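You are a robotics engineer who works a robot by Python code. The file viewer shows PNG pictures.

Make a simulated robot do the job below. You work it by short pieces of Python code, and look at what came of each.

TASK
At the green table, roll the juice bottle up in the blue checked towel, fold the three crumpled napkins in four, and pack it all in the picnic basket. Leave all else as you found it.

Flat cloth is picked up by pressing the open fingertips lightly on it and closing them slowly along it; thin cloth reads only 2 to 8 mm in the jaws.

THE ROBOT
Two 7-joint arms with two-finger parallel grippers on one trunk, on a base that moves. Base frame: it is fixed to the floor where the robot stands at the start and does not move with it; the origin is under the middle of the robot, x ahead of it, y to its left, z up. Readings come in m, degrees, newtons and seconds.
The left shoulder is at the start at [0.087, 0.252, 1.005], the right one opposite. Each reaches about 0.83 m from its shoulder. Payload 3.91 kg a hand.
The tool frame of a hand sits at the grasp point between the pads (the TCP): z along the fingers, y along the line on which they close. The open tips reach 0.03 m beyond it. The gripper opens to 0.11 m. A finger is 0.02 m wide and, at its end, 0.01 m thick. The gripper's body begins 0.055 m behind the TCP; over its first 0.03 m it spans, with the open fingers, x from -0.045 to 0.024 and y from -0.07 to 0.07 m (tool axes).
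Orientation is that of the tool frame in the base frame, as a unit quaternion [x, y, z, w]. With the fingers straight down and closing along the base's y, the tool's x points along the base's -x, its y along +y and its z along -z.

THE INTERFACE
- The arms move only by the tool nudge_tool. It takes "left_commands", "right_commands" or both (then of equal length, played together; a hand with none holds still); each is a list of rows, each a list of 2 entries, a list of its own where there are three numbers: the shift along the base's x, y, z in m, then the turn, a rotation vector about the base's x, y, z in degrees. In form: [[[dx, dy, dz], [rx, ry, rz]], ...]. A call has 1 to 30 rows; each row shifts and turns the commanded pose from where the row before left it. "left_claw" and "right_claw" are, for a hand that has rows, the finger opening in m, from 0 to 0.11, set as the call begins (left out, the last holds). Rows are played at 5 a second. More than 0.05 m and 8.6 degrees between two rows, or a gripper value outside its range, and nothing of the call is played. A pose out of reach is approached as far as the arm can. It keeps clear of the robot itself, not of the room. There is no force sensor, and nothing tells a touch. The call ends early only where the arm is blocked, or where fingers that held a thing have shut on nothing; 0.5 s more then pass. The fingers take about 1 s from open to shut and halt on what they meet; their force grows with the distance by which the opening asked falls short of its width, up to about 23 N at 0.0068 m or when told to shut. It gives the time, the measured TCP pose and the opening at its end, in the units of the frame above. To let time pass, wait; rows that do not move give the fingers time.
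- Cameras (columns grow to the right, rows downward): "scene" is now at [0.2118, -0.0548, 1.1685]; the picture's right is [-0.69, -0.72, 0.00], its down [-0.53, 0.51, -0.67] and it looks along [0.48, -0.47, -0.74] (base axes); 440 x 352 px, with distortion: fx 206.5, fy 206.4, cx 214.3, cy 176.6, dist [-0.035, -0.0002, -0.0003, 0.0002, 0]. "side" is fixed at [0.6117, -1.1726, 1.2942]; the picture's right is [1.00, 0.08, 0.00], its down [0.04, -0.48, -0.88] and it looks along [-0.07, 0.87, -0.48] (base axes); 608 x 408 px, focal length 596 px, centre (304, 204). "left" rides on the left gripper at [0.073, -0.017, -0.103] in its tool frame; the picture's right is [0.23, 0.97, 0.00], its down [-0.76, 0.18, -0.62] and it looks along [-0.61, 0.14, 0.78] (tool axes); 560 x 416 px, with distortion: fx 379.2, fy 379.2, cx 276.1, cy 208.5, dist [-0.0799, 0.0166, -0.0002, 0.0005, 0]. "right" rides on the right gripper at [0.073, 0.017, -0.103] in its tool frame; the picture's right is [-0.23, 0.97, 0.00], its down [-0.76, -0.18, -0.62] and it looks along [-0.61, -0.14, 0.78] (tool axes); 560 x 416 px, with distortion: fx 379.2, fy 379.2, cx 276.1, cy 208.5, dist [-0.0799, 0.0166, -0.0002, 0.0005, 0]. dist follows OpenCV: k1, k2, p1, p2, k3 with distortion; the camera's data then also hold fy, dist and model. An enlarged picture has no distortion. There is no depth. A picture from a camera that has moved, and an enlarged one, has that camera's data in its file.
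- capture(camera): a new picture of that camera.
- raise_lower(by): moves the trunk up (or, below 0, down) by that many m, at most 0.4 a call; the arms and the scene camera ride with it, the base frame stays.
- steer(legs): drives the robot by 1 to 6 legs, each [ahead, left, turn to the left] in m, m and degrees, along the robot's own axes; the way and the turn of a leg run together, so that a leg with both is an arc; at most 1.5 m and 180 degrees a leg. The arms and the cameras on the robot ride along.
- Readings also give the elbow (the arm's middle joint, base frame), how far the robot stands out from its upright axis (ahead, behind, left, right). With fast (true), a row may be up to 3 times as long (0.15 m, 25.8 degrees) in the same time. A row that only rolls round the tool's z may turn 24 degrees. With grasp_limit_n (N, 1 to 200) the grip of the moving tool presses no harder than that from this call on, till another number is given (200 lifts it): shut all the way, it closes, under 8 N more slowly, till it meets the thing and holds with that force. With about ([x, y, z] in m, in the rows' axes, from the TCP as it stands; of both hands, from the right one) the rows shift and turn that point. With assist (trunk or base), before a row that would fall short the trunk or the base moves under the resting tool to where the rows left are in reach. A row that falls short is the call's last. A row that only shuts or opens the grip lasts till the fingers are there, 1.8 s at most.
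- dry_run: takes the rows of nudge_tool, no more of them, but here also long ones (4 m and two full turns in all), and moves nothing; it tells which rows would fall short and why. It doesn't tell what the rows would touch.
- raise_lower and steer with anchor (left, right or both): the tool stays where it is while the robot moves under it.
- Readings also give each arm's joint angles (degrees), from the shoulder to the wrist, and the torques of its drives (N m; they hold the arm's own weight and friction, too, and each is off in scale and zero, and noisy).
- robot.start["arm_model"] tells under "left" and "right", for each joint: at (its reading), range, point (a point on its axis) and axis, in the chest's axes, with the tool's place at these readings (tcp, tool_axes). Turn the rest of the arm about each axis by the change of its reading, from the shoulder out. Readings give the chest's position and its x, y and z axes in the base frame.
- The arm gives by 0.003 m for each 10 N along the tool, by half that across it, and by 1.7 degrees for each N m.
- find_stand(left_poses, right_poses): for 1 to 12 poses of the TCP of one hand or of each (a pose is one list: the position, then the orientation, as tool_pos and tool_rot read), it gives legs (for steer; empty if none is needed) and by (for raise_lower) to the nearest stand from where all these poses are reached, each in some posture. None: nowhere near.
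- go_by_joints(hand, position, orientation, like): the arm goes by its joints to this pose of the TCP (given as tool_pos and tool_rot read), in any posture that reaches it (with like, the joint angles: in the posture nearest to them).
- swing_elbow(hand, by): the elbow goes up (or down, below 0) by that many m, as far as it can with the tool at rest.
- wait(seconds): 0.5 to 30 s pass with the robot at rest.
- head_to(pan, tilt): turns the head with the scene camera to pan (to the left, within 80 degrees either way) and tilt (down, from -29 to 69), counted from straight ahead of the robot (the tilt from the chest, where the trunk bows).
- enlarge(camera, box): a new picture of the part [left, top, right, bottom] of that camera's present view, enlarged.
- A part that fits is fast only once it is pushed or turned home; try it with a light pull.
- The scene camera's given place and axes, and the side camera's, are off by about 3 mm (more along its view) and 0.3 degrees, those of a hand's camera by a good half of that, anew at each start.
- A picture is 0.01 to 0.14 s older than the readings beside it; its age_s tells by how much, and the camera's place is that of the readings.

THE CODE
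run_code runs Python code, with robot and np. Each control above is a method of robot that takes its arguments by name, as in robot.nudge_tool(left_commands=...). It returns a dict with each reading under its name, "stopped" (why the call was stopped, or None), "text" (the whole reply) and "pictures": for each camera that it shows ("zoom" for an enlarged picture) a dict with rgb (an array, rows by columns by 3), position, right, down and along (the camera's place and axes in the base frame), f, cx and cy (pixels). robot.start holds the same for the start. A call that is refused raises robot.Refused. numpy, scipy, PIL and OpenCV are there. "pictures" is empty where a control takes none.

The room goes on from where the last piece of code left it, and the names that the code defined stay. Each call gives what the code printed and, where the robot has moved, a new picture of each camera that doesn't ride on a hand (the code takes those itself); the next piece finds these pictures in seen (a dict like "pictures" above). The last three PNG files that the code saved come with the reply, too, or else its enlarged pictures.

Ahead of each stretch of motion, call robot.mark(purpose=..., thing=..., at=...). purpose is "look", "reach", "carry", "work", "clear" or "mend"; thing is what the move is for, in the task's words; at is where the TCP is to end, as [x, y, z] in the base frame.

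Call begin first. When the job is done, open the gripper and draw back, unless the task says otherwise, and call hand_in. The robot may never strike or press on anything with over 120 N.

Request:
begin()

```text
The code runs in /workdir/runs/start0.
time_s: 0.0
left_tool_pos: [0.4672, -0.0404, 1.0718]
left_tool_rot: [0.003, 1.0, -0.002, 0.001]
left_grip_width: 0.1099
left_joint angles: [157.3, 3.5, -86.9, 75.4, -60.0, 101.8, -104.4]
left_joint torques: [16.7, 3.52, 6.46, -2.31, -0.22, -0.14, 0.07]
left_elbow: [0.3701, 0.2431, 1.183]
right_tool_pos: [0.3095, -0.3935, 1.0813]
right_tool_rot: [-0.002, 1.0, 0.001, 0.003]
right_grip_width: 0.1099
right_joint angles: [59.1, 127.4, 6.7, 119.7, 136.9, -97.9, 27.2]
right_joint torques: [3.01, 9.22, 5.41, -5.73, 0.05, -0.02, 0.06]
right_elbow: [0.032, -0.5139, 1.2051]
trunk travel left (down, up): [-0.265, 0.25]
robot x, y, heading: [0.0023, 0.0008, -0.0]
stands out: [0.51, 0.32, 0.32, 0.59]
chest position: [0.0702, -0.0, 1.0167]
chest axes: [[0.8146, 0.0, -0.58], [0.0, 1.0, 0.0], [0.58, 0.0, 0.8146]]
head pan, tilt: [-43.9, 47.7]
at 0 s; pictures: scene, side
```

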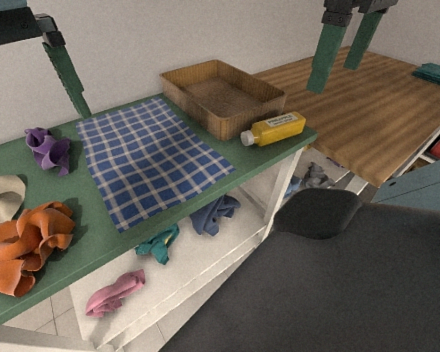

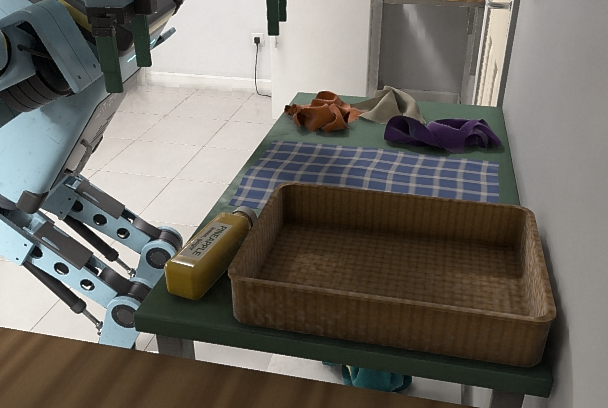

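```python
import json
s=robot.start
for k,v in s.items():
    if k not in('pictures','text'): print(k, v)
for c,p in s['pictures'].items():
    print(c,{k:v for k,v in p.items() if k!='rgb'})
import os; print(os.getcwd(), os.listdir('.'))
from PIL import Image
r=robot.enlarge(camera='side',box=[130,60,590,408])
print(r['pictures']['zoom']['rgb'].shape, {k:v for k,v in r['pictures']['zoom'].items() if k!='rgb'})
r=robot.enlarge(camera='side',box=[260,70,520,220])
```

```text
stopped None
time_s 0.0
left_tool_pos [0.4672, -0.0404, 1.0718]
left_tool_rot [0.003, 1.0, -0.002, 0.001]
left_grip_width 0.1099
left_joint angles [157.3, 3.5, -86.9, 75.4, -60.0, 101.8, -104.4]
left_joint torques [16.7, 3.52, 6.46, -2.31, -0.22, -0.14, 0.07]
left_elbow [0.3701, 0.2431, 1.183]
right_tool_pos [0.3095, -0.3935, 1.0813]
right_tool_rot [-0.002, 1.0, 0.001, 0.003]
right_grip_width 0.1099
right_joint angles [59.1, 127.4, 6.7, 119.7, 136.9, -97.9, 27.2]
right_joint torques [3.01, 9.22, 5.41, -5.73, 0.05, -0.02, 0.06]
right_elbow [0.032, -0.5139, 1.2051]
trunk travel left (down, up) [-0.265, 0.25]
robot x, y, heading [0.0023, 0.0008, -0.0]
stands out [0.51, 0.32, 0.32, 0.59]
chest position [0.0702, -0.0, 1.0167]
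chest axes [[0.8146, 0.0, -0.58], [0.0, 1.0, 0.0], [0.58, 0.0, 0.8146]]
head pan, tilt [-43.9, 47.7]
arm_model {'left': {'at': [157.29, 3.53, -86.87, 75.35, -60.01, 101.83, -104.42], 'range': [[-66.0, 170.0], [-23.0, 147.0], [-147.0, 147.0], [2.0, 144.0], [-164.0, 164.0], [-115.0, 115.0], [-172.0, 172.0]], 'point': [[0.02, 0.182, 0.0], [0.02, 0.252, 0.0], [0.0585, 0.2581, 0.0919], [0.1475, 0.2426, 0.3087], [0.1659, 0.1587, 0.3652], [0.1809, -0.0395, 0.4295], [0.2129, -0.0397, 0.3848]], 'axis': [[0.0, -1.0, 0.0], [-0.9225, 0.0, 0.3861], [-0.3854, -0.0616, -0.9207], [0.9224, -0.0544, -0.3824], [-0.0717, 0.9487, -0.308], [0.7898, 0.2426, 0.5633], [-0.5815, 0.004, 0.8135]], 'slides': [False, False, False, False, False, False, False], 'tcp': [0.2914, -0.0402, 0.2749], 'tool_axes': [[-0.8135, 0.0066, -0.5815], [0.0077, 1.0, 0.0006], [0.5815, -0.004, -0.8135]]}, 'right': {'at': [59.14, 127.42, 6.73, 119.68, 136.86, -97.94, 27.21], 'range': [[-66.0, 170.0], [-23.0, 147.0], [-147.0, 147.0], [2.0, 144.0], [-164.0, 164.0], [-115.0, 115.0], [-172.0, 172.0]], 'point': [[0.02, -0.182, 0.0], [0.02, -0.252, 0.0], [-0.0321, -0.3313, 0.0311], [-0.1407, -0.5142, 0.1307], [-0.0858, -0.4891, 0.2139], [0.0461, -0.394, 0.3451], [0.0783, -0.3939, 0.3005]], 'axis': [[0.0, -1.0, 0.0], [-0.513, 0.0, -0.8584], [-0.5216, -0.7942, 0.3117], [-0.7372, 0.6034, 0.3041], [0.6315, 0.4551, 0.6278], [0.3735, -0.8881, 0.2681], [0.5858, 0.0017, -0.8105]], 'slides': [False, False, False, False, False, False, False], 'tcp': [0.1574, -0.3937, 0.1911], 'tool_axes': [[-0.8105, -0.0028, -0.5858], [-0.0033, 1.0, -0.0002], [0.5858, 0.0017, -0.8105]]}}
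scene {'position': array([ 0.2118, -0.0548,  1.1685]), 'right': array([-0.693, -0.721,  0.   ]), 'down': array([-0.5335,  0.5128, -0.6726]), 'along': array([ 0.4849, -0.4661, -0.74  ]), 'f': 206.5, 'cx': 214.3, 'cy': 176.6, 'fy': 206.4, 'dist': array([-0.035 , -0.0002, -0.0003,  0.0002,  0.    ]), 'model': 'radial', 'age_s': 0.015}
right {'position': array([ 0.2357, -0.377 ,  1.1831]), 'right': array([0.2235, 0.9747, 0.0024]), 'down': array([ 0.7576, -0.1753,  0.6287]), 'along': array([ 0.6132, -0.1387, -0.7776]), 'f': 379.2, 'cx': 276.1, 'cy': 208.5, 'fy': 379.2, 'dist': array([-0.0799,  0.0166, -0.0002,  0.0005,  0.    ]), 'model': 'radial', 'age_s': 0.017}
left {'position': array([ 0.3939, -0.0555,  1.1762]), 'right': array([-0.2218,  0.9751, -0.0051]), 'down': array([0.7614, 0.1764, 0.6239]), 'along': array([ 0.6092,  0.1345, -0.7815]), 'f': 379.2, 'cx': 276.1, 'cy': 208.5, 'fy': 379.2, 'dist': array([-0.0799,  0.0166, -0.0002,  0.0005,  0.    ]), 'model': 'radial', 'age_s': 0.041}
side {'position': array([ 0.6117, -1.1726,  1.2942]), 'right': array([0.9969, 0.0791, 0.    ]), 'down': array([ 0.0379, -0.4784, -0.8773]), 'along': array([-0.0694,  0.8746, -0.4799]), 'f': 595.6, 'cx': 304.0, 'cy': 204.0, 'age_s': 0.085}
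/workdir/runs/start0 ['now.json', '.link', '.new', '.mark', '.shown', 'printed.txt', 'pics']
(408, 608, 3) {'position': array([ 0.6117, -1.1726,  1.2942]), 'right': array([0.9969, 0.0791, 0.    ]), 'down': array([ 0.0379, -0.4784, -0.8773]), 'along': array([-0.0694,  0.8746, -0.4799]), 'f': 698.3, 'cx': 251.6, 'cy': 168.8, 'age_s': 0.085}
at 0 s; pictures: 002_zoom.png, 003_zoom.png
```

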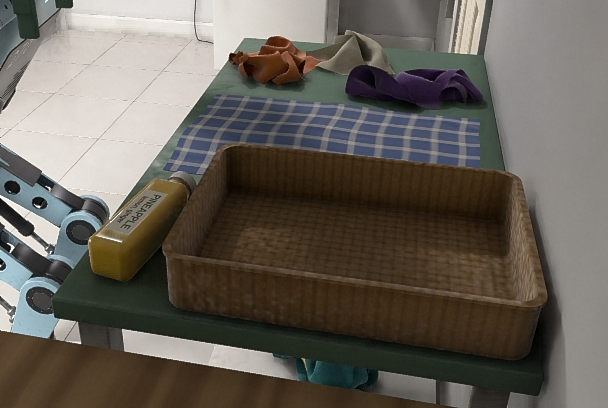

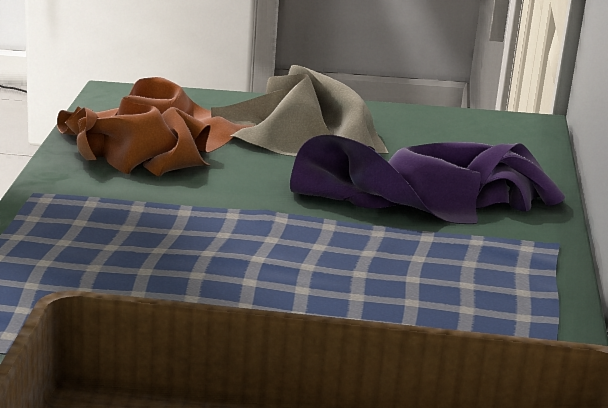

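```python
import cv2
from scipy.spatial.transform import Rotation as Rot
def KD(p):
    K=np.array([[p['f'],0,p['cx']],[0,p.get('fy',p['f']),p['cy']],[0,0,1.]])
    d=np.array(p.get('dist',np.zeros(5)),float)
    return K,d
def Rm(p): return np.array([p['right'],p['down'],p['along']],float)
def ray(p,u,v):
    K,d=KD(p)
    x=cv2.undistortPointsIter(np.array([[[u,v]]],float),K,d,None,None,(cv2.TERM_CRITERIA_COUNT|cv2.TERM_CRITERIA_EPS,50,1e-9))[0,0]
    r=Rm(p).T@np.array([x[0],x[1],1.]); return r/np.linalg.norm(r)
def hit(p,u,v,z):
    r=ray(p,u,v); o=np.array(p['position']); return o+r*(z-o[2])/r[2]
def proj(p,P):
    K,d=KD(p); P=np.atleast_2d(np.array(P,float))
    Q=(P-np.array(p['position']))@Rm(p).T
    x=Q[:,0]/Q[:,2]; y=Q[:,1]/Q[:,2]; r2=x*x+y*y
    r2c=np.minimum(r2,3.0)
    f=1+d[0]*r2c+d[1]*r2c**2+d[4]*r2c**3
    xd=x*f+2*d[2]*x*y+d[3]*(r2+2*x*x); yd=y*f+d[2]*(r2+2*y*y)+2*d[3]*x*y
    uv=np.stack([K[0,0]*xd+K[0,2],K[1,1]*yd+K[1,2]],1)
    uv[Q[:,2]<=0]=-1e4
    return uv
def tri(obs):
    A=np.zeros((3,3));b=np.zeros(3)
    for p,u,v in obs:
        r=ray(p,u,v);M=np.eye(3)-np.outer(r,r);A+=M;b+=M@np.array(p['position'])
    X=np.linalg.solve(A,b)
    e=[np.linalg.norm(np.cross(X-np.array(p['position']),ray(p,u,v))) for p,u,v in obs]
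    return X,np.round(e,4)
def save(name,rgb,scale=1):
    im=Image.fromarray(np.asarray(rgb).astype(np.uint8))
    if scale!=1: im=im.resize((int(im.width*scale),int(im.height*scale)),Image.LANCZOS)
    im.save(name)
def cap(c): return robot.capture(camera=c)['pictures'][c]
def zoom(c,box): return robot.enlarge(camera=c,box=[int(b) for b in box])['pictures']['zoom']
np.set_printoptions(precision=4,suppress=True)
L0=cap('left');R0=cap('right');S0=cap('scene');D0=cap('side')
save('l.png',L0['rgb'],1.6);save('r.png',R0['rgb'],1.6);save('s.png',S0['rgb'],2.2)
```

```text
at 0 s; pictures: l.png, r.png, s.png
```

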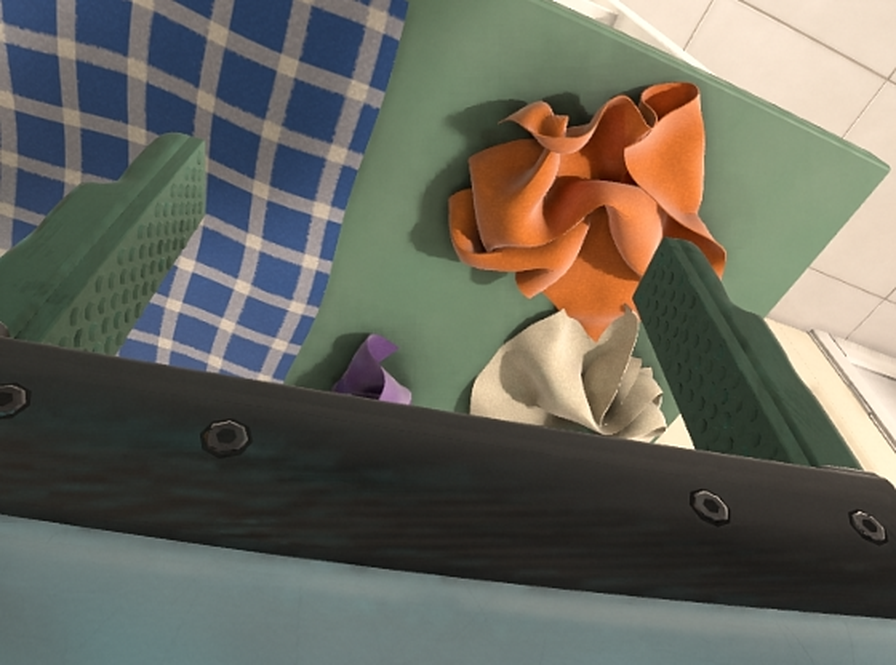

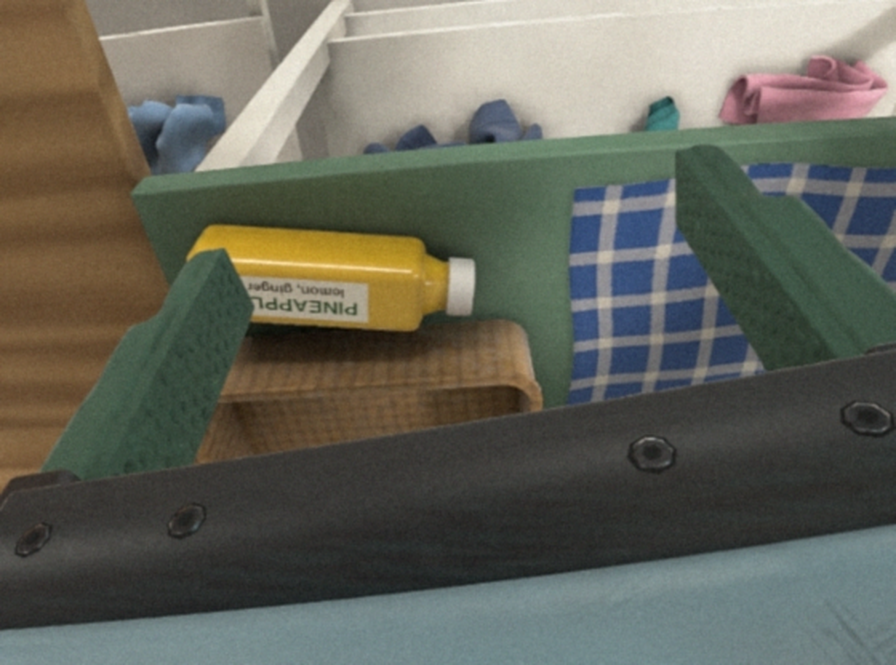

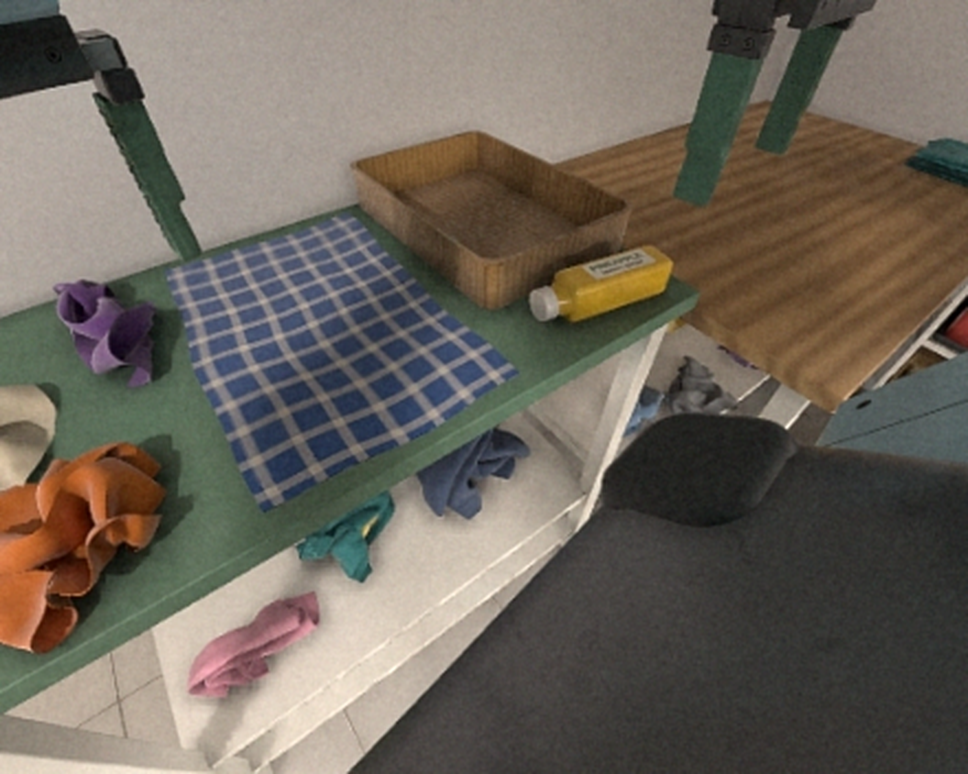

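```python
print('towel nl',tri([(S0,263/2.2,511/2.2),(D0,271.5,141)]))
print('towel fl',tri([(S0,166/2.2,270/2.2),(D0,499,162)]))
print('towel nr',tri([(S0,518/2.2,373/2.2),(R0,575/1.6,188/1.6)]))
print('table nr',tri([(S0,699/2.2,293/2.2),(R0,131/1.6,193/1.6),(D0,135,315)]))
print('table nl',tri([(L0,889/1.6,168/1.6),(D0,298,92)]))
z1=zoom('side',[120,170,320,340]); z2=zoom('scene',[150,40,330,180]); z3=zoom('side',[270,75,410,160])
```

```text
towel nl (array([ 0.4571, -0.0521,  0.824 ]), array([0.0011, 0.0011]))
towel fl (array([ 0.897 , -0.1214,  0.8218]), array([0.0021, 0.0021]))
towel nr (array([ 0.4252, -0.3297,  0.815 ]), array([0.0003, 0.0003]))
table nr (array([ 0.3581, -0.6116,  0.8193]), array([0.0039, 0.0036, 0.0015]))
table nl (array([0.479 , 0.2509, 0.8267]), array([0.0053, 0.0053]))
at 0 s; pictures: 008_zoom.png, 009_zoom.png, 010_zoom.png
```

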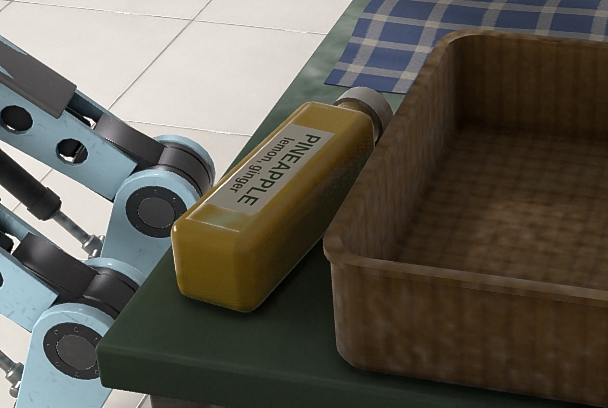

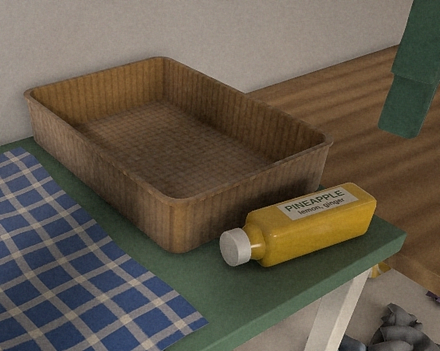

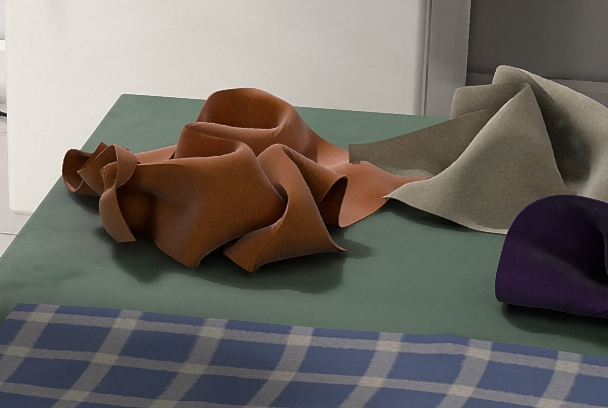

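```python
ZT=0.820
def ortho(p,z=None,xr=(0.30,1.02),yr=(-0.72,0.32),res=0.001,grid=0.05):
    z=ZT if z is None else z
    xs=np.arange(xr[1],xr[0],-res); ys=np.arange(yr[1],yr[0],-res)
    X,Y=np.meshgrid(xs,ys,indexing='ij')
    uv=proj(p,np.stack([X.ravel(),Y.ravel(),np.full(X.size,z)],1)).astype(np.float32)
    im=cv2.remap(np.ascontiguousarray(p['rgb']).astype(np.uint8),uv[:,0].reshape(X.shape),uv[:,1].reshape(X.shape),cv2.INTER_CUBIC)
    if grid:
        ov=im.copy()
        for x in np.arange(np.ceil(xr[0]/grid)*grid,xr[1],grid):
            r=int(round((xr[1]-x)/res)); cv2.line(ov,(0,r),(im.shape[1],r),(255,255,255),1); cv2.putText(im,'%.2f'%x,(2,r-2),0,0.4,(255,255,0),1); cv2.putText(ov,'%.2f'%x,(2,r-2),0,0.4,(255,255,0),1)
        for y in np.arange(np.ceil(yr[0]/grid)*grid,yr[1],grid):
            c=int(round((yr[1]-y)/res)); cv2.line(ov,(c,0),(c,im.shape[0]),(255,255,255),1); cv2.putText(im,'%.2f'%y,(c+2,12),0,0.4,(255,255,0),1); cv2.putText(ov,'%.2f'%y,(c+2,12),0,0.4,(255,255,0),1)
        im=cv2.addWeighted(im,0.75,ov,0.25,0)
    return im
save('o1.png',ortho(S0));save('o2.png',ortho(D0));save('o3.png',np.maximum(ortho(L0),0))
```

```text
at 0 s; pictures: o1.png, o2.png, o3.png
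```

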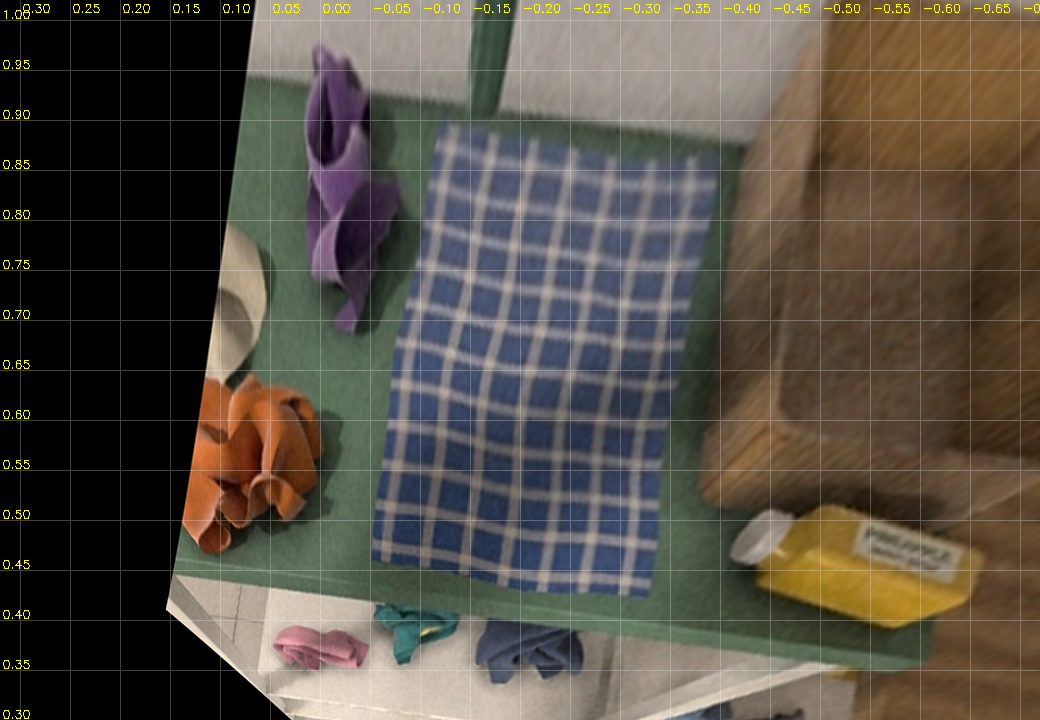

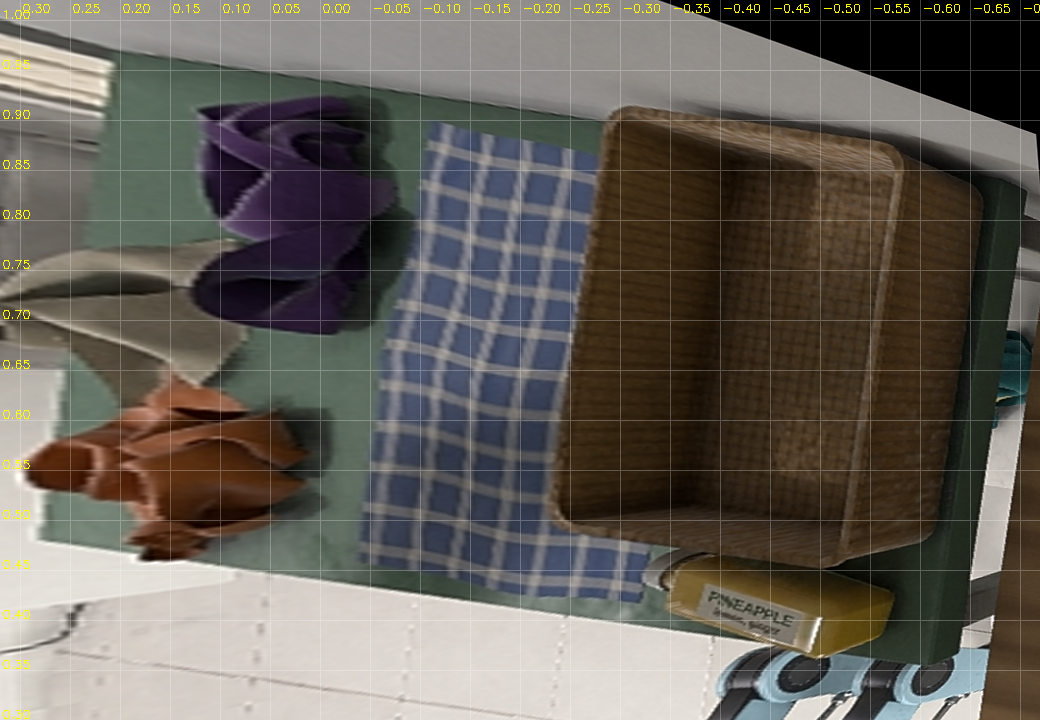

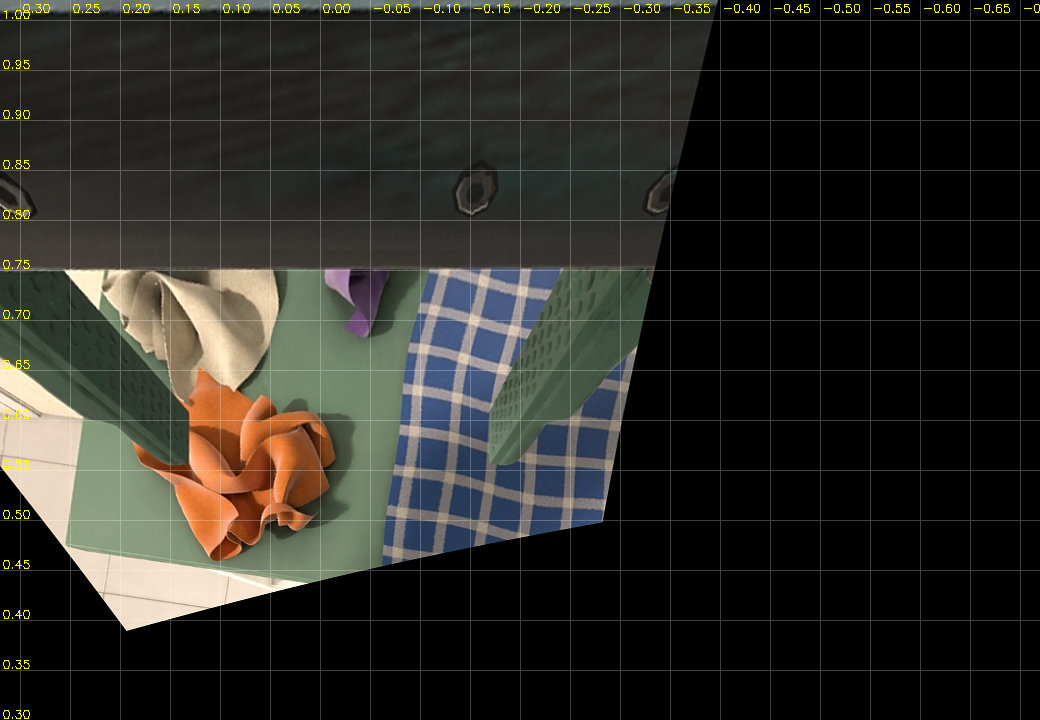

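```python
zr=zoom('right',[90,110,350,300]); zs=zoom('scene',[225,95,325,165]); zd=zoom('side',[145,190,295,320])
save('a.png',zr['rgb'],1.6);save('b.png',zs['rgb'],2);save('c.png',zd['rgb'],1.6)
print(zr['rgb'].shape,zs['rgb'].shape,zd['rgb'].shape)
for y in (0.1,0,-0.1):
    r=ray(D0,183,252);o=D0['position'];print(o+r*(y-o[1])/r[1])
```

```text
(414, 560, 3) (351, 440, 3) (408, 608, 3)
[0.1944 0.1    0.4397]
[0.2272 0.     0.5068]
[ 0.26  -0.1    0.574]
at 0 s; pictures: a.png, b.png, c.png
```

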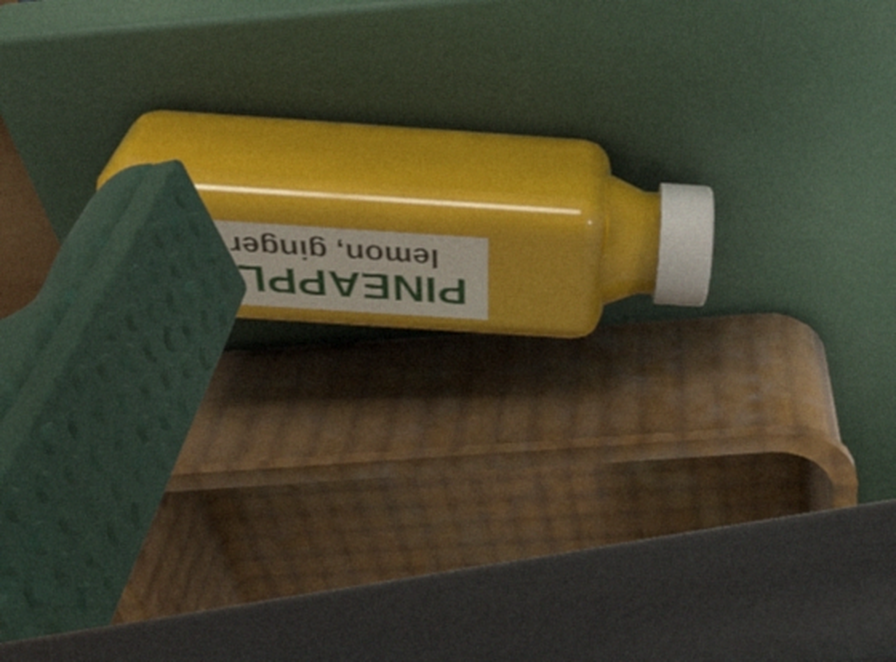

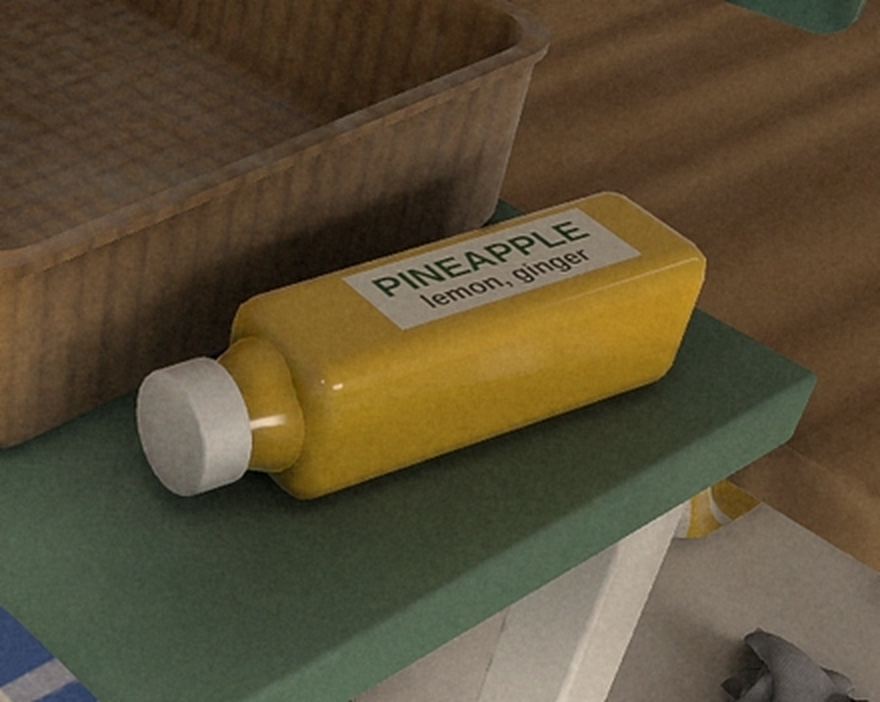

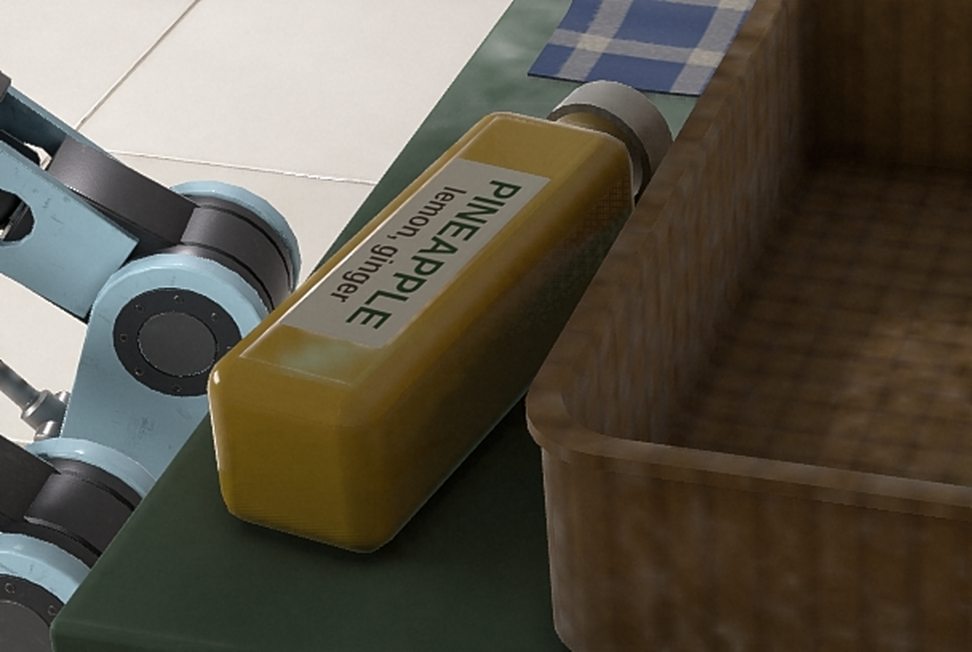

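```python
a=tri([(zr,487/1.6,238/1.6),(zs,403/2,329/2),(zd,456/1.6,158/1.6)])
b=tri([(zr,487/1.6,320/1.6),(zs,343/2,279/2),(zd,547/1.6,177/1.6)])
c=tri([(zs,642/2,254/2),(zd,279/1.6,322/1.6)])
d=tri([(zs,578/2,208/2),(zd,381/1.6,349/1.6)])
for q in(a,b,c,d):print(q)
ax=(a[0]+b[0]-c[0]-d[0]);print(np.degrees(np.arctan2(ax[0],ax[1])),(a[0]+b[0]+c[0]+d[0])/4)
print('cap',tri([(zs,178/2,432/2),(zr,711/1.6,246/1.6)]))
print('tbl corner',tri([(zs,817/2,377/2),(zd,51/1.6,632/1.6)]))
print('basket rim corner',tri([(zs,548/2,44/2),(zd,528/1.6,415/1.6)]))
for u,v in [(150,111),(600,143),(590,337),(243,318)]: print(hit(zr,u/1.6,v/1.6,0.82),hit(zr,u/1.6,v/1.6,0.867))
for u,v in [(300,499),(662,379),(240,303),(612,191),(706,260)]: print(hit(zs,u/2,v/2,0.821),hit(zs,u/2,v/2,0.867))
for u,v in [(160,478),(500,445),(800,432)]: print('rim',hit(zr,u/1.6,v/1.6,0.90))
```

```text
(array([ 0.4302, -0.4659,  0.8716]), array([0.003 , 0.0033, 0.0017]))
(array([ 0.458 , -0.4745,  0.8721]), array([0.0036, 0.0037, 0.0019]))
(array([ 0.4012, -0.5468,  0.8706]), array([0.0007, 0.0007]))
(array([ 0.4296, -0.5563,  0.8702]), array([0.0003, 0.0003]))
19.426575367272196 [ 0.4298 -0.5109  0.8711]
cap (array([ 0.4657, -0.4077,  0.8445]), array([0.0024, 0.0024]))
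tbl corner (array([ 0.3557, -0.6096,  0.8181]), array([0.001, 0.001]))
basket rim corner (array([ 0.4785, -0.6074,  0.8888]), array([0.0007, 0.0007]))
[ 0.3943 -0.5736  0.82  ] [ 0.3738 -0.5481  0.867 ]
[ 0.4377 -0.4371  0.82  ] [ 0.4116 -0.4294  0.867 ]
[ 0.5149 -0.4604  0.82  ] [ 0.4788 -0.4496  0.867 ]
[ 0.4784 -0.5794  0.82  ] [ 0.447  -0.5532  0.867 ]
[ 0.4339 -0.4333  0.821 ] [ 0.4045 -0.3832  0.867 ]
[ 0.3898 -0.5671  0.821 ] [ 0.3663 -0.4993  0.867 ]
[ 0.5128 -0.5021  0.821 ] [ 0.4729 -0.4429  0.867 ]
[ 0.4637 -0.6583  0.821 ] [ 0.4303 -0.5784  0.867 ]
[ 0.4159 -0.6414  0.821 ] [ 0.3889 -0.5637  0.867 ]
rim [ 0.4776 -0.586   0.9   ]
rim [ 0.4879 -0.4791  0.9   ]
rim [ 0.5032 -0.3895  0.9   ]
at 0 s; pictures: none, as the robot has not moved
```

```python
robot.mark(purpose='reach',thing='juice bottle',at=[0.43,-0.505,0.86])
r=robot.steer(legs=[[0.06,-0.10,-7.9]])
print(r['text'])
r=robot.head_to(pan=0,tilt=50)
print(r['text'])
```

```text
time_s: 1.8
left_tool_pos: [0.511, -0.2074, 1.0719]
left_tool_rot: [0.071, 0.997, -0.002, 0.001]
left_grip_width: 0.1099
left_joint angles: [157.3, 3.5, -86.9, 75.4, -60.0, 101.8, -104.4]
left_joint torques: [16.51, 4.25, 6.39, -2.78, -0.18, -0.19, 0.15]
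left_elbow: [0.453, 0.0867, 1.183]
right_tool_pos: [0.3065, -0.5359, 1.0812]
right_tool_rot: [0.067, 0.998, 0.001, 0.004]
right_grip_width: 0.1099
right_joint angles: [59.1, 127.4, 6.7, 119.7, 136.9, -97.9, 27.2]
right_joint torques: [2.71, 9.43, 5.53, -5.68, 0.05, -0.07, 0.04]
right_elbow: [0.0149, -0.617, 1.2049]
trunk travel left (down, up): [-0.265, 0.25]
robot x, y, heading: [0.0555, -0.0994, -7.9]
stands out: [0.51, 0.32, 0.32, 0.59]
chest position: [0.1234, -0.1132, 1.017]
chest axes: [[0.8069, -0.1113, -0.5801], [0.1369, 0.9906, 0.0003], [0.5746, -0.0797, 0.8146]]
head pan, tilt: [-43.9, 47.7]
time_s: 3.4
left_tool_pos: [0.511, -0.2074, 1.0719]
left_tool_rot: [0.072, 0.997, -0.002, 0.001]
left_grip_width: 0.1099
left_joint angles: [157.3, 3.5, -86.9, 75.4, -60.0, 101.8, -104.4]
left_joint torques: [16.51, 3.97, 6.46, -2.63, -0.19, -0.2, 0.05]
left_elbow: [0.4531, 0.0859, 1.183]
right_tool_pos: [0.3065, -0.5359, 1.0813]
right_tool_rot: [0.067, 0.998, 0.001, 0.004]
right_grip_width: 0.1099
right_joint angles: [59.1, 127.4, 6.7, 119.7, 136.9, -97.9, 27.2]
right_joint torques: [3.34, 9.14, 5.56, -5.74, 0.06, -0.08, 0.03]
right_elbow: [0.0149, -0.617, 1.2049]
trunk travel left (down, up): [-0.265, 0.25]
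robot x, y, heading: [0.0556, -0.0997, -7.9]
stands out: [0.51, 0.32, 0.32, 0.59]
chest position: [0.1235, -0.1132, 1.017]
chest axes: [[0.807, -0.1116, -0.58], [0.137, 0.9906, 0.0], [0.5745, -0.0795, 0.8146]]
head pan, tilt: [0.0, 50.1]
at 3 s; pictures: scene, side
```

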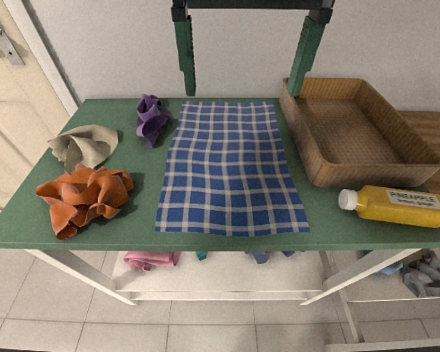

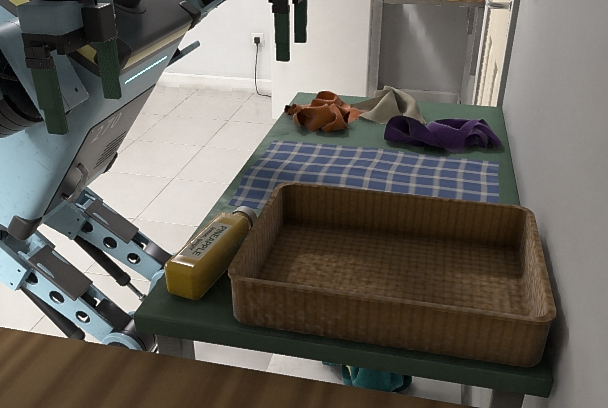

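```python
TH=np.radians(-7.9); RT=Rot.from_rotvec([0,0,TH]); RTm=RT.as_matrix(); OT=np.array([0.3557,-0.6096,0.820])
def B2T(p): return RTm.T@(np.array(p,float)-OT)
def T2B(p): return RTm@np.array(p,float)+OT
def tf(p):
    q=dict(p); q['position']=B2T(p['position'])
    for k in('right','down','along'): q[k]=RTm.T@np.array(p[k])
    return q
def cap(c): return tf(robot.capture(camera=c)['pictures'][c])
def zoom(c,box): return tf(robot.enlarge(camera=c,box=[int(b) for b in box])['pictures']['zoom'])
ZT=0.0
_ortho=ortho
def ortho(p,z=0,xr=(-0.06,0.54),yr=(-0.04,0.92),res=0.001,grid=0.05): return _ortho(p,z,xr,yr,res,grid)
Rd=Rot.from_matrix(np.diag([-1.,1,-1]))
def O(yaw=0,pitch=0,roll=0):
    return Rot.from_rotvec([np.radians(roll),0,0])*Rot.from_rotvec([0,-np.radians(pitch),0])*Rot.from_rotvec([0,0,np.radians(yaw)])*Rd
def Ozy(z,y):
    z=np.array(z,float);z/=np.linalg.norm(z);y=np.array(y,float);y=y-z*(y@z);y/=np.linalg.norm(y)
    return Rot.from_matrix(np.stack([np.cross(y,z),y,z],1))
last=r
def meas(h,r=None):
    r=r or last
    return B2T(r[h+'_tool_pos']), RT.inv()*Rot.from_quat(r[h+'_tool_rot'])
CMD={h:meas(h) for h in('left','right')}
def sync():
    for h in CMD: CMD[h]=meas(h)
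def rep(r=None):
    r=r or last
    print('t',r['time_s'],'stopped:',r['stopped'])
    for h in('left','right'):
        p,R=meas(h,r); M=R.as_matrix()
        print(h,'p',p,'err',np.round((p-CMD[h][0])*1000,1),'aerr %.1f'%np.degrees((R*CMD[h][1].inv()).magnitude()),'w',r[h+'_grip_width'],'z',np.round(M[:,2],2),'y',np.round(M[:,1],2))
        print('   q',r[h+'_joint angles'],'tq',r[h+'_joint torques'],'elb',np.round(B2T(r[h+'_elbow']),2))
def plan(L=None,R=None,step=0.045,astep=8.3,smooth=1):
    # L,R: lists of (pos,rot) in the table frame (None = stay); step may be a list per segment
    W={'left':L,'right':R}; hs=[h for h in W if W[h] is not None]; n=len(W[hs[0]])
    steps=step if isinstance(step,(list,tuple)) else [step]*n
    P={h:[CMD[h]] for h in hs}
    for i in range(n):
        k=1;seg={}
        for h in hs:
            p0,R0=P[h][-1]; w=W[h][i] or (None,None)
            p1=p0 if w[0] is None else np.array(w[0],float); R1=R0 if w[1] is None else w[1]
            rv=(R1*R0.inv()).as_rotvec(); seg[h]=(p0,R0,p1,rv)
            k=max(k,int(np.ceil(np.linalg.norm(p1-p0)/steps[i]-1e-6)),int(np.ceil(np.degrees(np.linalg.norm(rv))/astep-1e-6)))
        for h in hs:
            p0,R0,p1,rv=seg[h]
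            for j in range(1,k+1): P[h].append((p0+(p1-p0)*j/k,Rot.from_rotvec(rv*j/k)*R0))
    rows={h:[[list(map(float,RTm@(b[0]-a[0]))),list(map(float,np.degrees(RTm@(b[1]*a[1].inv()).as_rotvec())))] for a,b in zip(P[h][:-1],P[h][1:])] for h in hs}
    return rows,P
def dry(L=None,R=None,**k):
    rows,P=plan(L,R,step=k.get('step',0.2),astep=k.get('astep',30))
    r=robot.dry_run(**{h+'_commands':rows[h] for h in rows}); print(r['text']); return r
def go(L=None,R=None,lc=None,rc=None,step=0.045,astep=8.3,quiet=False,**kw):
    global last
    rows,P=plan(L,R,step,astep); n=len(next(iter(rows.values())))
    for s in range(0,n,30):
        a={h+'_commands':rows[h][s:s+30] for h in rows}
        if s==0:
            if lc is not None:a['left_claw']=lc
            if rc is not None:a['right_claw']=rc
        last=robot.nudge_tool(**a,**kw)
        for h in rows: CMD[h]=P[h][min(s+30,n)]
        if last['stopped']:
            print(last['text']); rep(); sync(); raise RuntimeError('stopped: '+str(last['stopped']))
    if not quiet: print(n,'rows'); rep()
    return last
def mark(purpose,thing,at): robot.mark(purpose=purpose,thing=thing,at=[float(x) for x in T2B(at)])
S=cap('scene');D=cap('side');Rr=cap('right')
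save('o1.png',ortho(S));save('o2.png',ortho(D));save('o3.png',ortho(Rr,z=0.051))
rep(); print(B2T([0.4298,-0.5109,0.8711]),B2T([0.4657,-0.4077,0.8445]))
```

```text
t 3.4 stopped: None
left p [0.0985 0.4197 0.2519] err [0. 0. 0.] aerr 0.0 w 0.1099 z [ 0. -0. -1.] y [ 0.01  1.   -0.  ]
   q [157.3, 3.5, -86.9, 75.4, -60.0, 101.8, -104.4] tq [16.51, 3.97, 6.46, -2.63, -0.19, -0.2, 0.05] elb [0.   0.7  0.36]
right p [-0.0589  0.0662  0.2613] err [0. 0. 0.] aerr 0.0 w 0.1099 z [ 0.01  0.   -1.  ] y [-0.  1.  0.]
   q [59.1, 127.4, 6.7, 119.7, 136.9, -97.9, 27.2] tq [3.34, 9.14, 5.56, -5.74, 0.06, -0.08, 0.03] elb [-0.34 -0.05  0.38]
[0.0598 0.1079 0.0511] [0.0812 0.2151 0.0245]
at 3 s; pictures: o1.png, o2.png, o3.png
```

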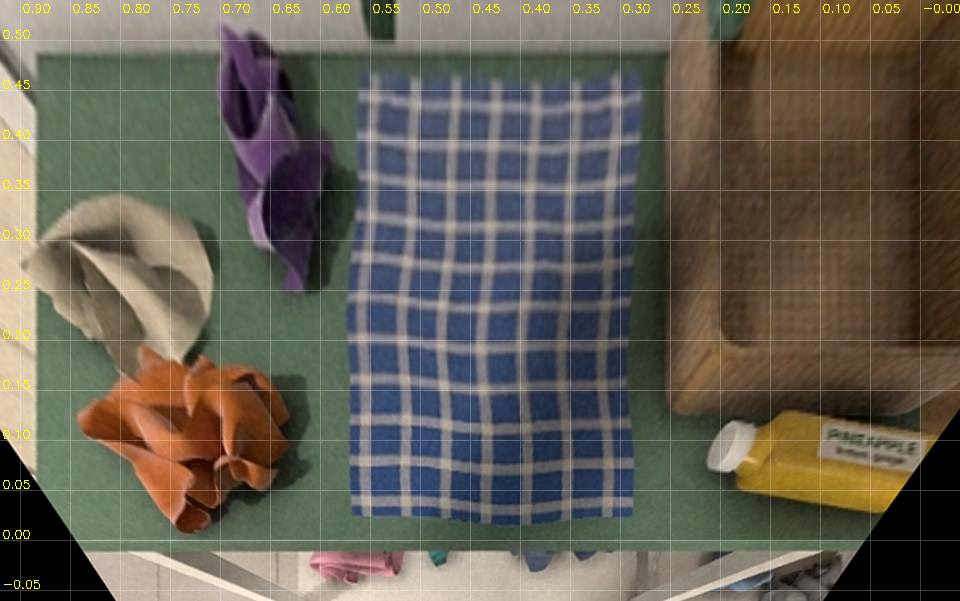

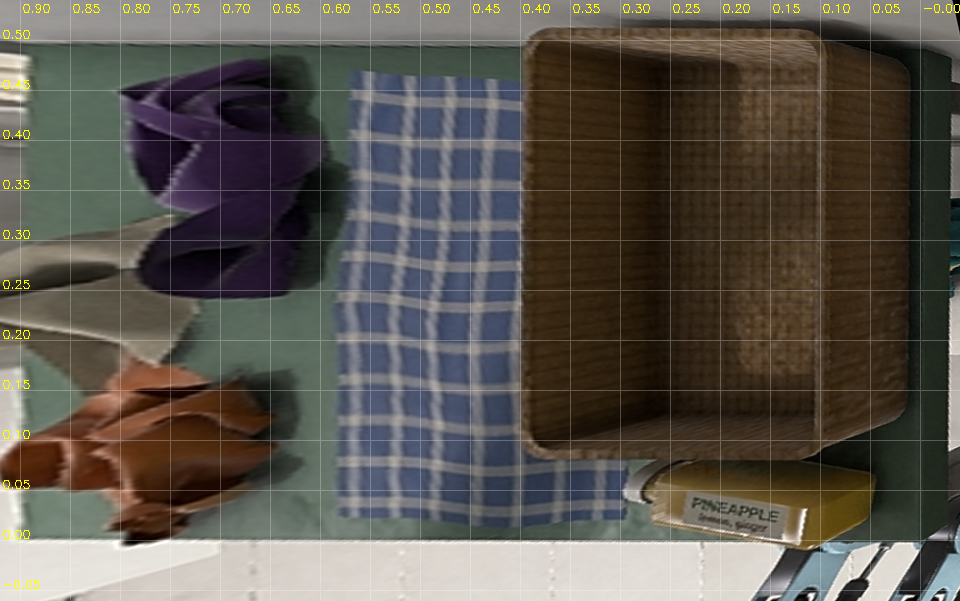

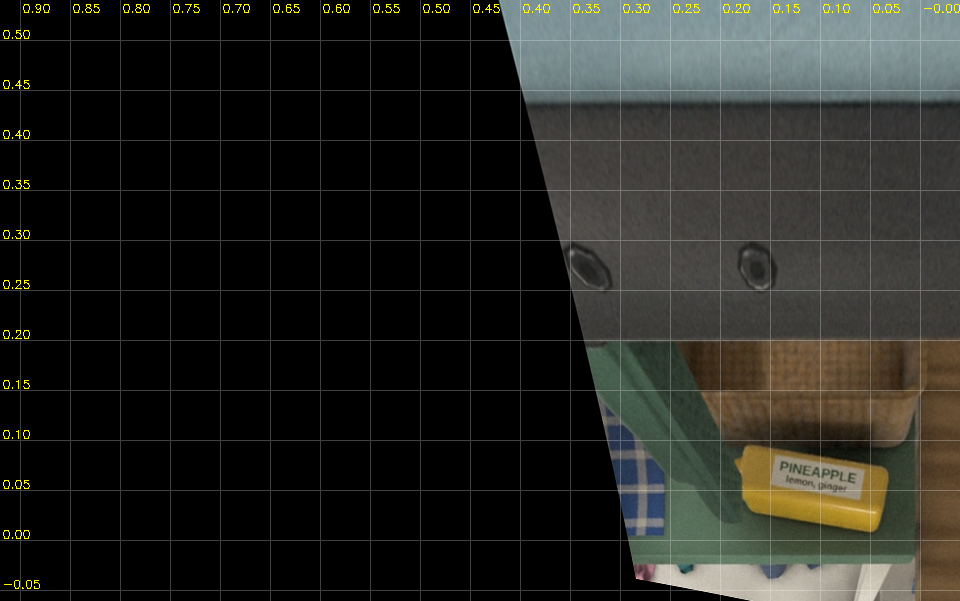

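```python
def O2(az=0,pitch=0,spin=0):
    return Rot.from_rotvec([0,0,np.radians(az)])*Rot.from_rotvec([0,-np.radians(pitch),0])*Rot.from_rotvec([0,0,np.radians(spin)])*Rd
def tcp(tip,R,d=0.03): return np.array(tip,float)-d*R.as_matrix()[:,2]
z=zoom('scene',[150,0,350,110]); z2=zoom('side',[0,0,200,140])
dry(R=[((0.06,0.113,0.12),O2(0,0,78.5)),((0.06,0.113,0.048),None),((0.06,0.13,0.14),None),((0.2,0.36,0.13),O2(0,0,90)),((0.29,0.42,0.05),None),((0.29,0.42,0.13),None),((0.40,0.35,0.08),O2(10,40,180)),(tcp((0.455,0.345,0),O2(10,40,180)),None)])
dry(L=[((0.2,0.58,0.22),O2(0,10,90)),((0.33,0.62,0.18),O2(-15,40,180)),(tcp((0.455,0.515,0),O2(-15,40,180)),None),((0.3,0.515,0.14),None),((0.24,0.515,0.04),None)])
```

```text
right hand would fall short: row 7, 8, 9, 10, 11, 12, 13, 14 (row 7: joint 2 at its end (1 is at the shoulder); short by 0.064 m and 3.0 degrees; another posture of the arm reaches the last pose; with assist the robot looks for a place from which the rows are in reach)
every row is in reach
at 3 s; pictures: scene, side, 020_zoom.png, 021_zoom.png
```

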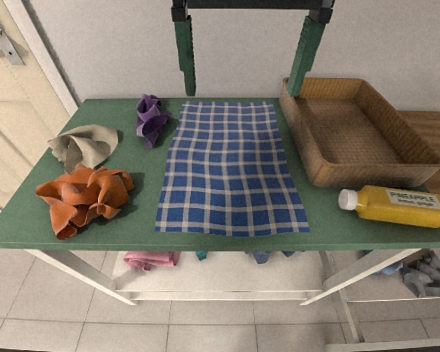

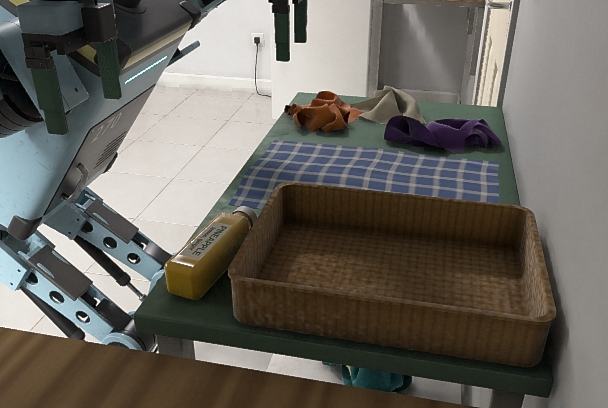

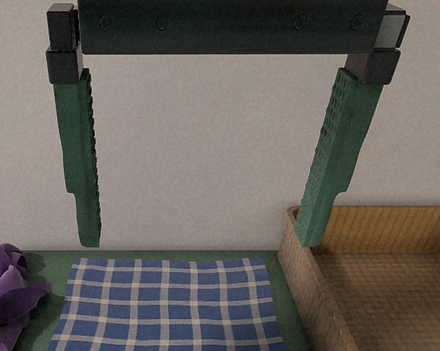

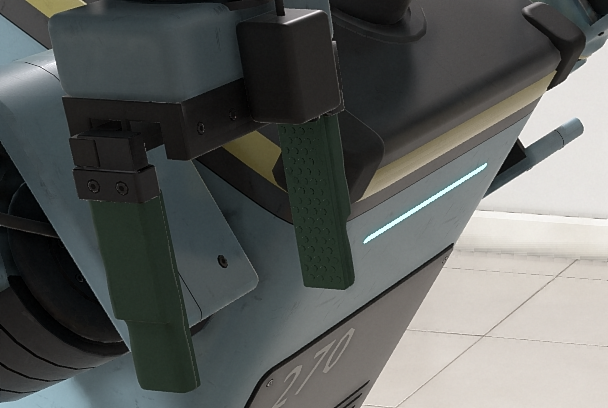

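```python
from scipy.optimize import least_squares
AM=robot.start['arm_model']
def chestT(r=None):
    r=r or last
    return B2T(r['chest position']), RTm.T@np.array(r['chest axes']).T
def fk(h,q,full=False):
    m=AM[h]; R=np.eye(3); t=np.zeros(3); pts=[]
    for i in range(7):
        p=np.array(m['point'][i]); a=np.array(m['axis'][i]); a=a/np.linalg.norm(a)
        pts.append(R@p+t)
        Ri=Rot.from_rotvec(a*np.radians(q[i]-m['at'][i])).as_matrix()
        t=t+R@(p-Ri@p); R=R@Ri
    c,C=chestT()
    P=C@(R@np.array(m['tcp'])+t)+c; M=C@R@np.array(m['tool_axes']).T
    if full: return P,Rot.from_matrix(M),[C@x+c for x in pts]
    return P,Rot.from_matrix(M)
def ik(h,p,R,q0,w=0.0003):
    lo,hi=np.array(AM[h]['range']).T
    q0=np.clip(np.array(q0,float),lo+1,hi-1)
    def f(q):
        P,M=fk(h,q); return np.r_[(P-p)*10,(M*R.inv()).as_rotvec(),w*(q-q0)]
    s=least_squares(f,q0,bounds=(lo,hi)); P,M=fk(h,s.x)
    return s.x,np.linalg.norm(P-p),np.degrees((M*R.inv()).magnitude())
for h in('left','right'): print(fk(h,last[h+'_joint angles'])[0],meas(h)[0])
rng=np.random.default_rng(0)
def sols(h,p,R,n=30):
    lo,hi=np.array(AM[h]['range']).T; out=[]
    for i in range(n):
        q,e,a=ik(h,np.array(p),R,rng.uniform(lo,hi),w=0.00005)
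        if e<0.002 and a<1: out.append(q)
    out.sort(key=lambda q:(q[1]>90,q[5]>0,q[0]))
    for q in out: print(np.round(q).astype(int),'elb',np.round(fk(h,q,True)[2][3],2))
sols('right',(0.06,0.113,0.14),O2(0,0,78.5),40)
print();sols('right',(0.29,0.42,0.05),O2(0,0,90),30)
```

```text
[0.0984 0.4195 0.2516] [0.0985 0.4197 0.2519]
[-0.0589  0.0663  0.261 ] [-0.0589  0.0662  0.2613]
[ 123   67  -60  118  103 -115  -26] elb [-0.13 -0.09  0.19]
[ 123   67  -60  118  103 -115  -26] elb [-0.13 -0.09  0.19]
[123  67 -60 118 -77 115 154] elb [-0.13 -0.09  0.19]
[123  67 -60 118 -77 115 154] elb [-0.13 -0.09  0.19]
[123  67 -60 118 -77 115 154] elb [-0.13 -0.09  0.19]
[142  70 -83 118 -74 107 152] elb [-0.15 -0.09  0.23]
[ 170   68 -116  118  -69   97  149] elb [-0.17 -0.09  0.28]
[ 170   68 -116  118  -69   97  149] elb [-0.17 -0.09  0.28]
[ -36  110   96  118  107 -107  -28] elb [-0.15 -0.09  0.23]
[  5 116  46 118 115 -90 -34] elb [-0.18 -0.08  0.32]
[-13 111  68 118 -69  98 149] elb [-0.16 -0.09  0.28]
[ -8 112  62 118 -68  96 148] elb [-0.17 -0.09  0.28]
[  5 116  46 118 -65  90 146] elb [-0.18 -0.08  0.32]
[ 12 120  36 118 -62  85 143] elb [-0.19 -0.07  0.34]
[ 25 140  11 118 -46  66 129] elb [-0.21 -0.    0.43]
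[ 26 147   5 118 -39  61 123] elb [-0.21  0.03  0.46]

[ 112   -8  -36   46   36 -115  -56] elb [0.04 0.27 0.13]
[ 112   -8  -36   46   36 -115  -56] elb [0.04 0.27 0.13]
[ 112   -8  -36   46   36 -115  -56] elb [0.04 0.27 0.13]
[ 125    1  -75   46   79 -100  -46] elb [0.05 0.23 0.19]
[ 136    1 -104   46  107  -88  -47] elb [0.05 0.23 0.24]
[ 112   -8  -36   46 -143  115  124] elb [0.04 0.27 0.13]
[ 119   -1  -60   46 -116  107  132] elb [0.05 0.24 0.16]
[ 120   -1  -61   46 -115  106  132] elb [0.05 0.24 0.17]
[ 135    2 -101   46  -76   89  134] elb [0.05 0.23 0.24]
[ 141    0 -115   46  -61   83  131] elb [0.04 0.24 0.26]
[ 144   -2 -123   46  -53   80  129] elb [0.04 0.24 0.27]
[ 145   -3 -128   46  -48   79  128] elb [0.04 0.25 0.28]
at 3 s; pictures: none, as the robot has not moved
```

```python
q0=np.array(last['right_joint angles'])
pg=np.array([0.058,0.113,0.16]);Rg=O2(0,0,78.5)
q1,e,a=ik('right',pg,Rg,[150,68,-95,118,108,-103,-30]);print(q1,e,a)
for s in np.linspace(0,1,9):
    P,M,pts=fk('right',q0+(q1-q0)*s,True);print(np.round(P,3),np.round(M.as_matrix()[:,2],2),'elb',np.round(pts[3],2))
```

```text
[ 153.6847   69.0524  -92.8105  116.3064  109.9836 -106.3716  -28.5689] 1.0696489460510284e-06 0.0009462191003901566
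[-0.059  0.066  0.261] [ 0.01  0.   -1.  ] elb [-0.34 -0.05  0.39]
[-0.065  0.033  0.241] [ 0.05  0.11 -0.99] elb [-0.35 -0.08  0.34]
[-0.061  0.016  0.213] [ 0.07  0.21 -0.97] elb [-0.35 -0.1   0.29]
[-0.047  0.015  0.186] [ 0.06  0.29 -0.95] elb [-0.33 -0.12  0.25]
[-0.026  0.027  0.164] [ 0.04  0.33 -0.94] elb [-0.3  -0.12  0.21]
[-0.002  0.048  0.151] [ 0.01  0.32 -0.95] elb [-0.26 -0.13  0.2 ]
[0.021 0.073 0.146] [-0.02  0.27 -0.96] elb [-0.22 -0.12  0.2 ]
[0.041 0.097 0.15 ] [-0.02  0.16 -0.99] elb [-0.18 -0.11  0.22]
[0.058 0.113 0.16 ] [ 0.  0. -1.] elb [-0.15 -0.09  0.25]
at 3 s; pictures: none, as the robot has not moved
```

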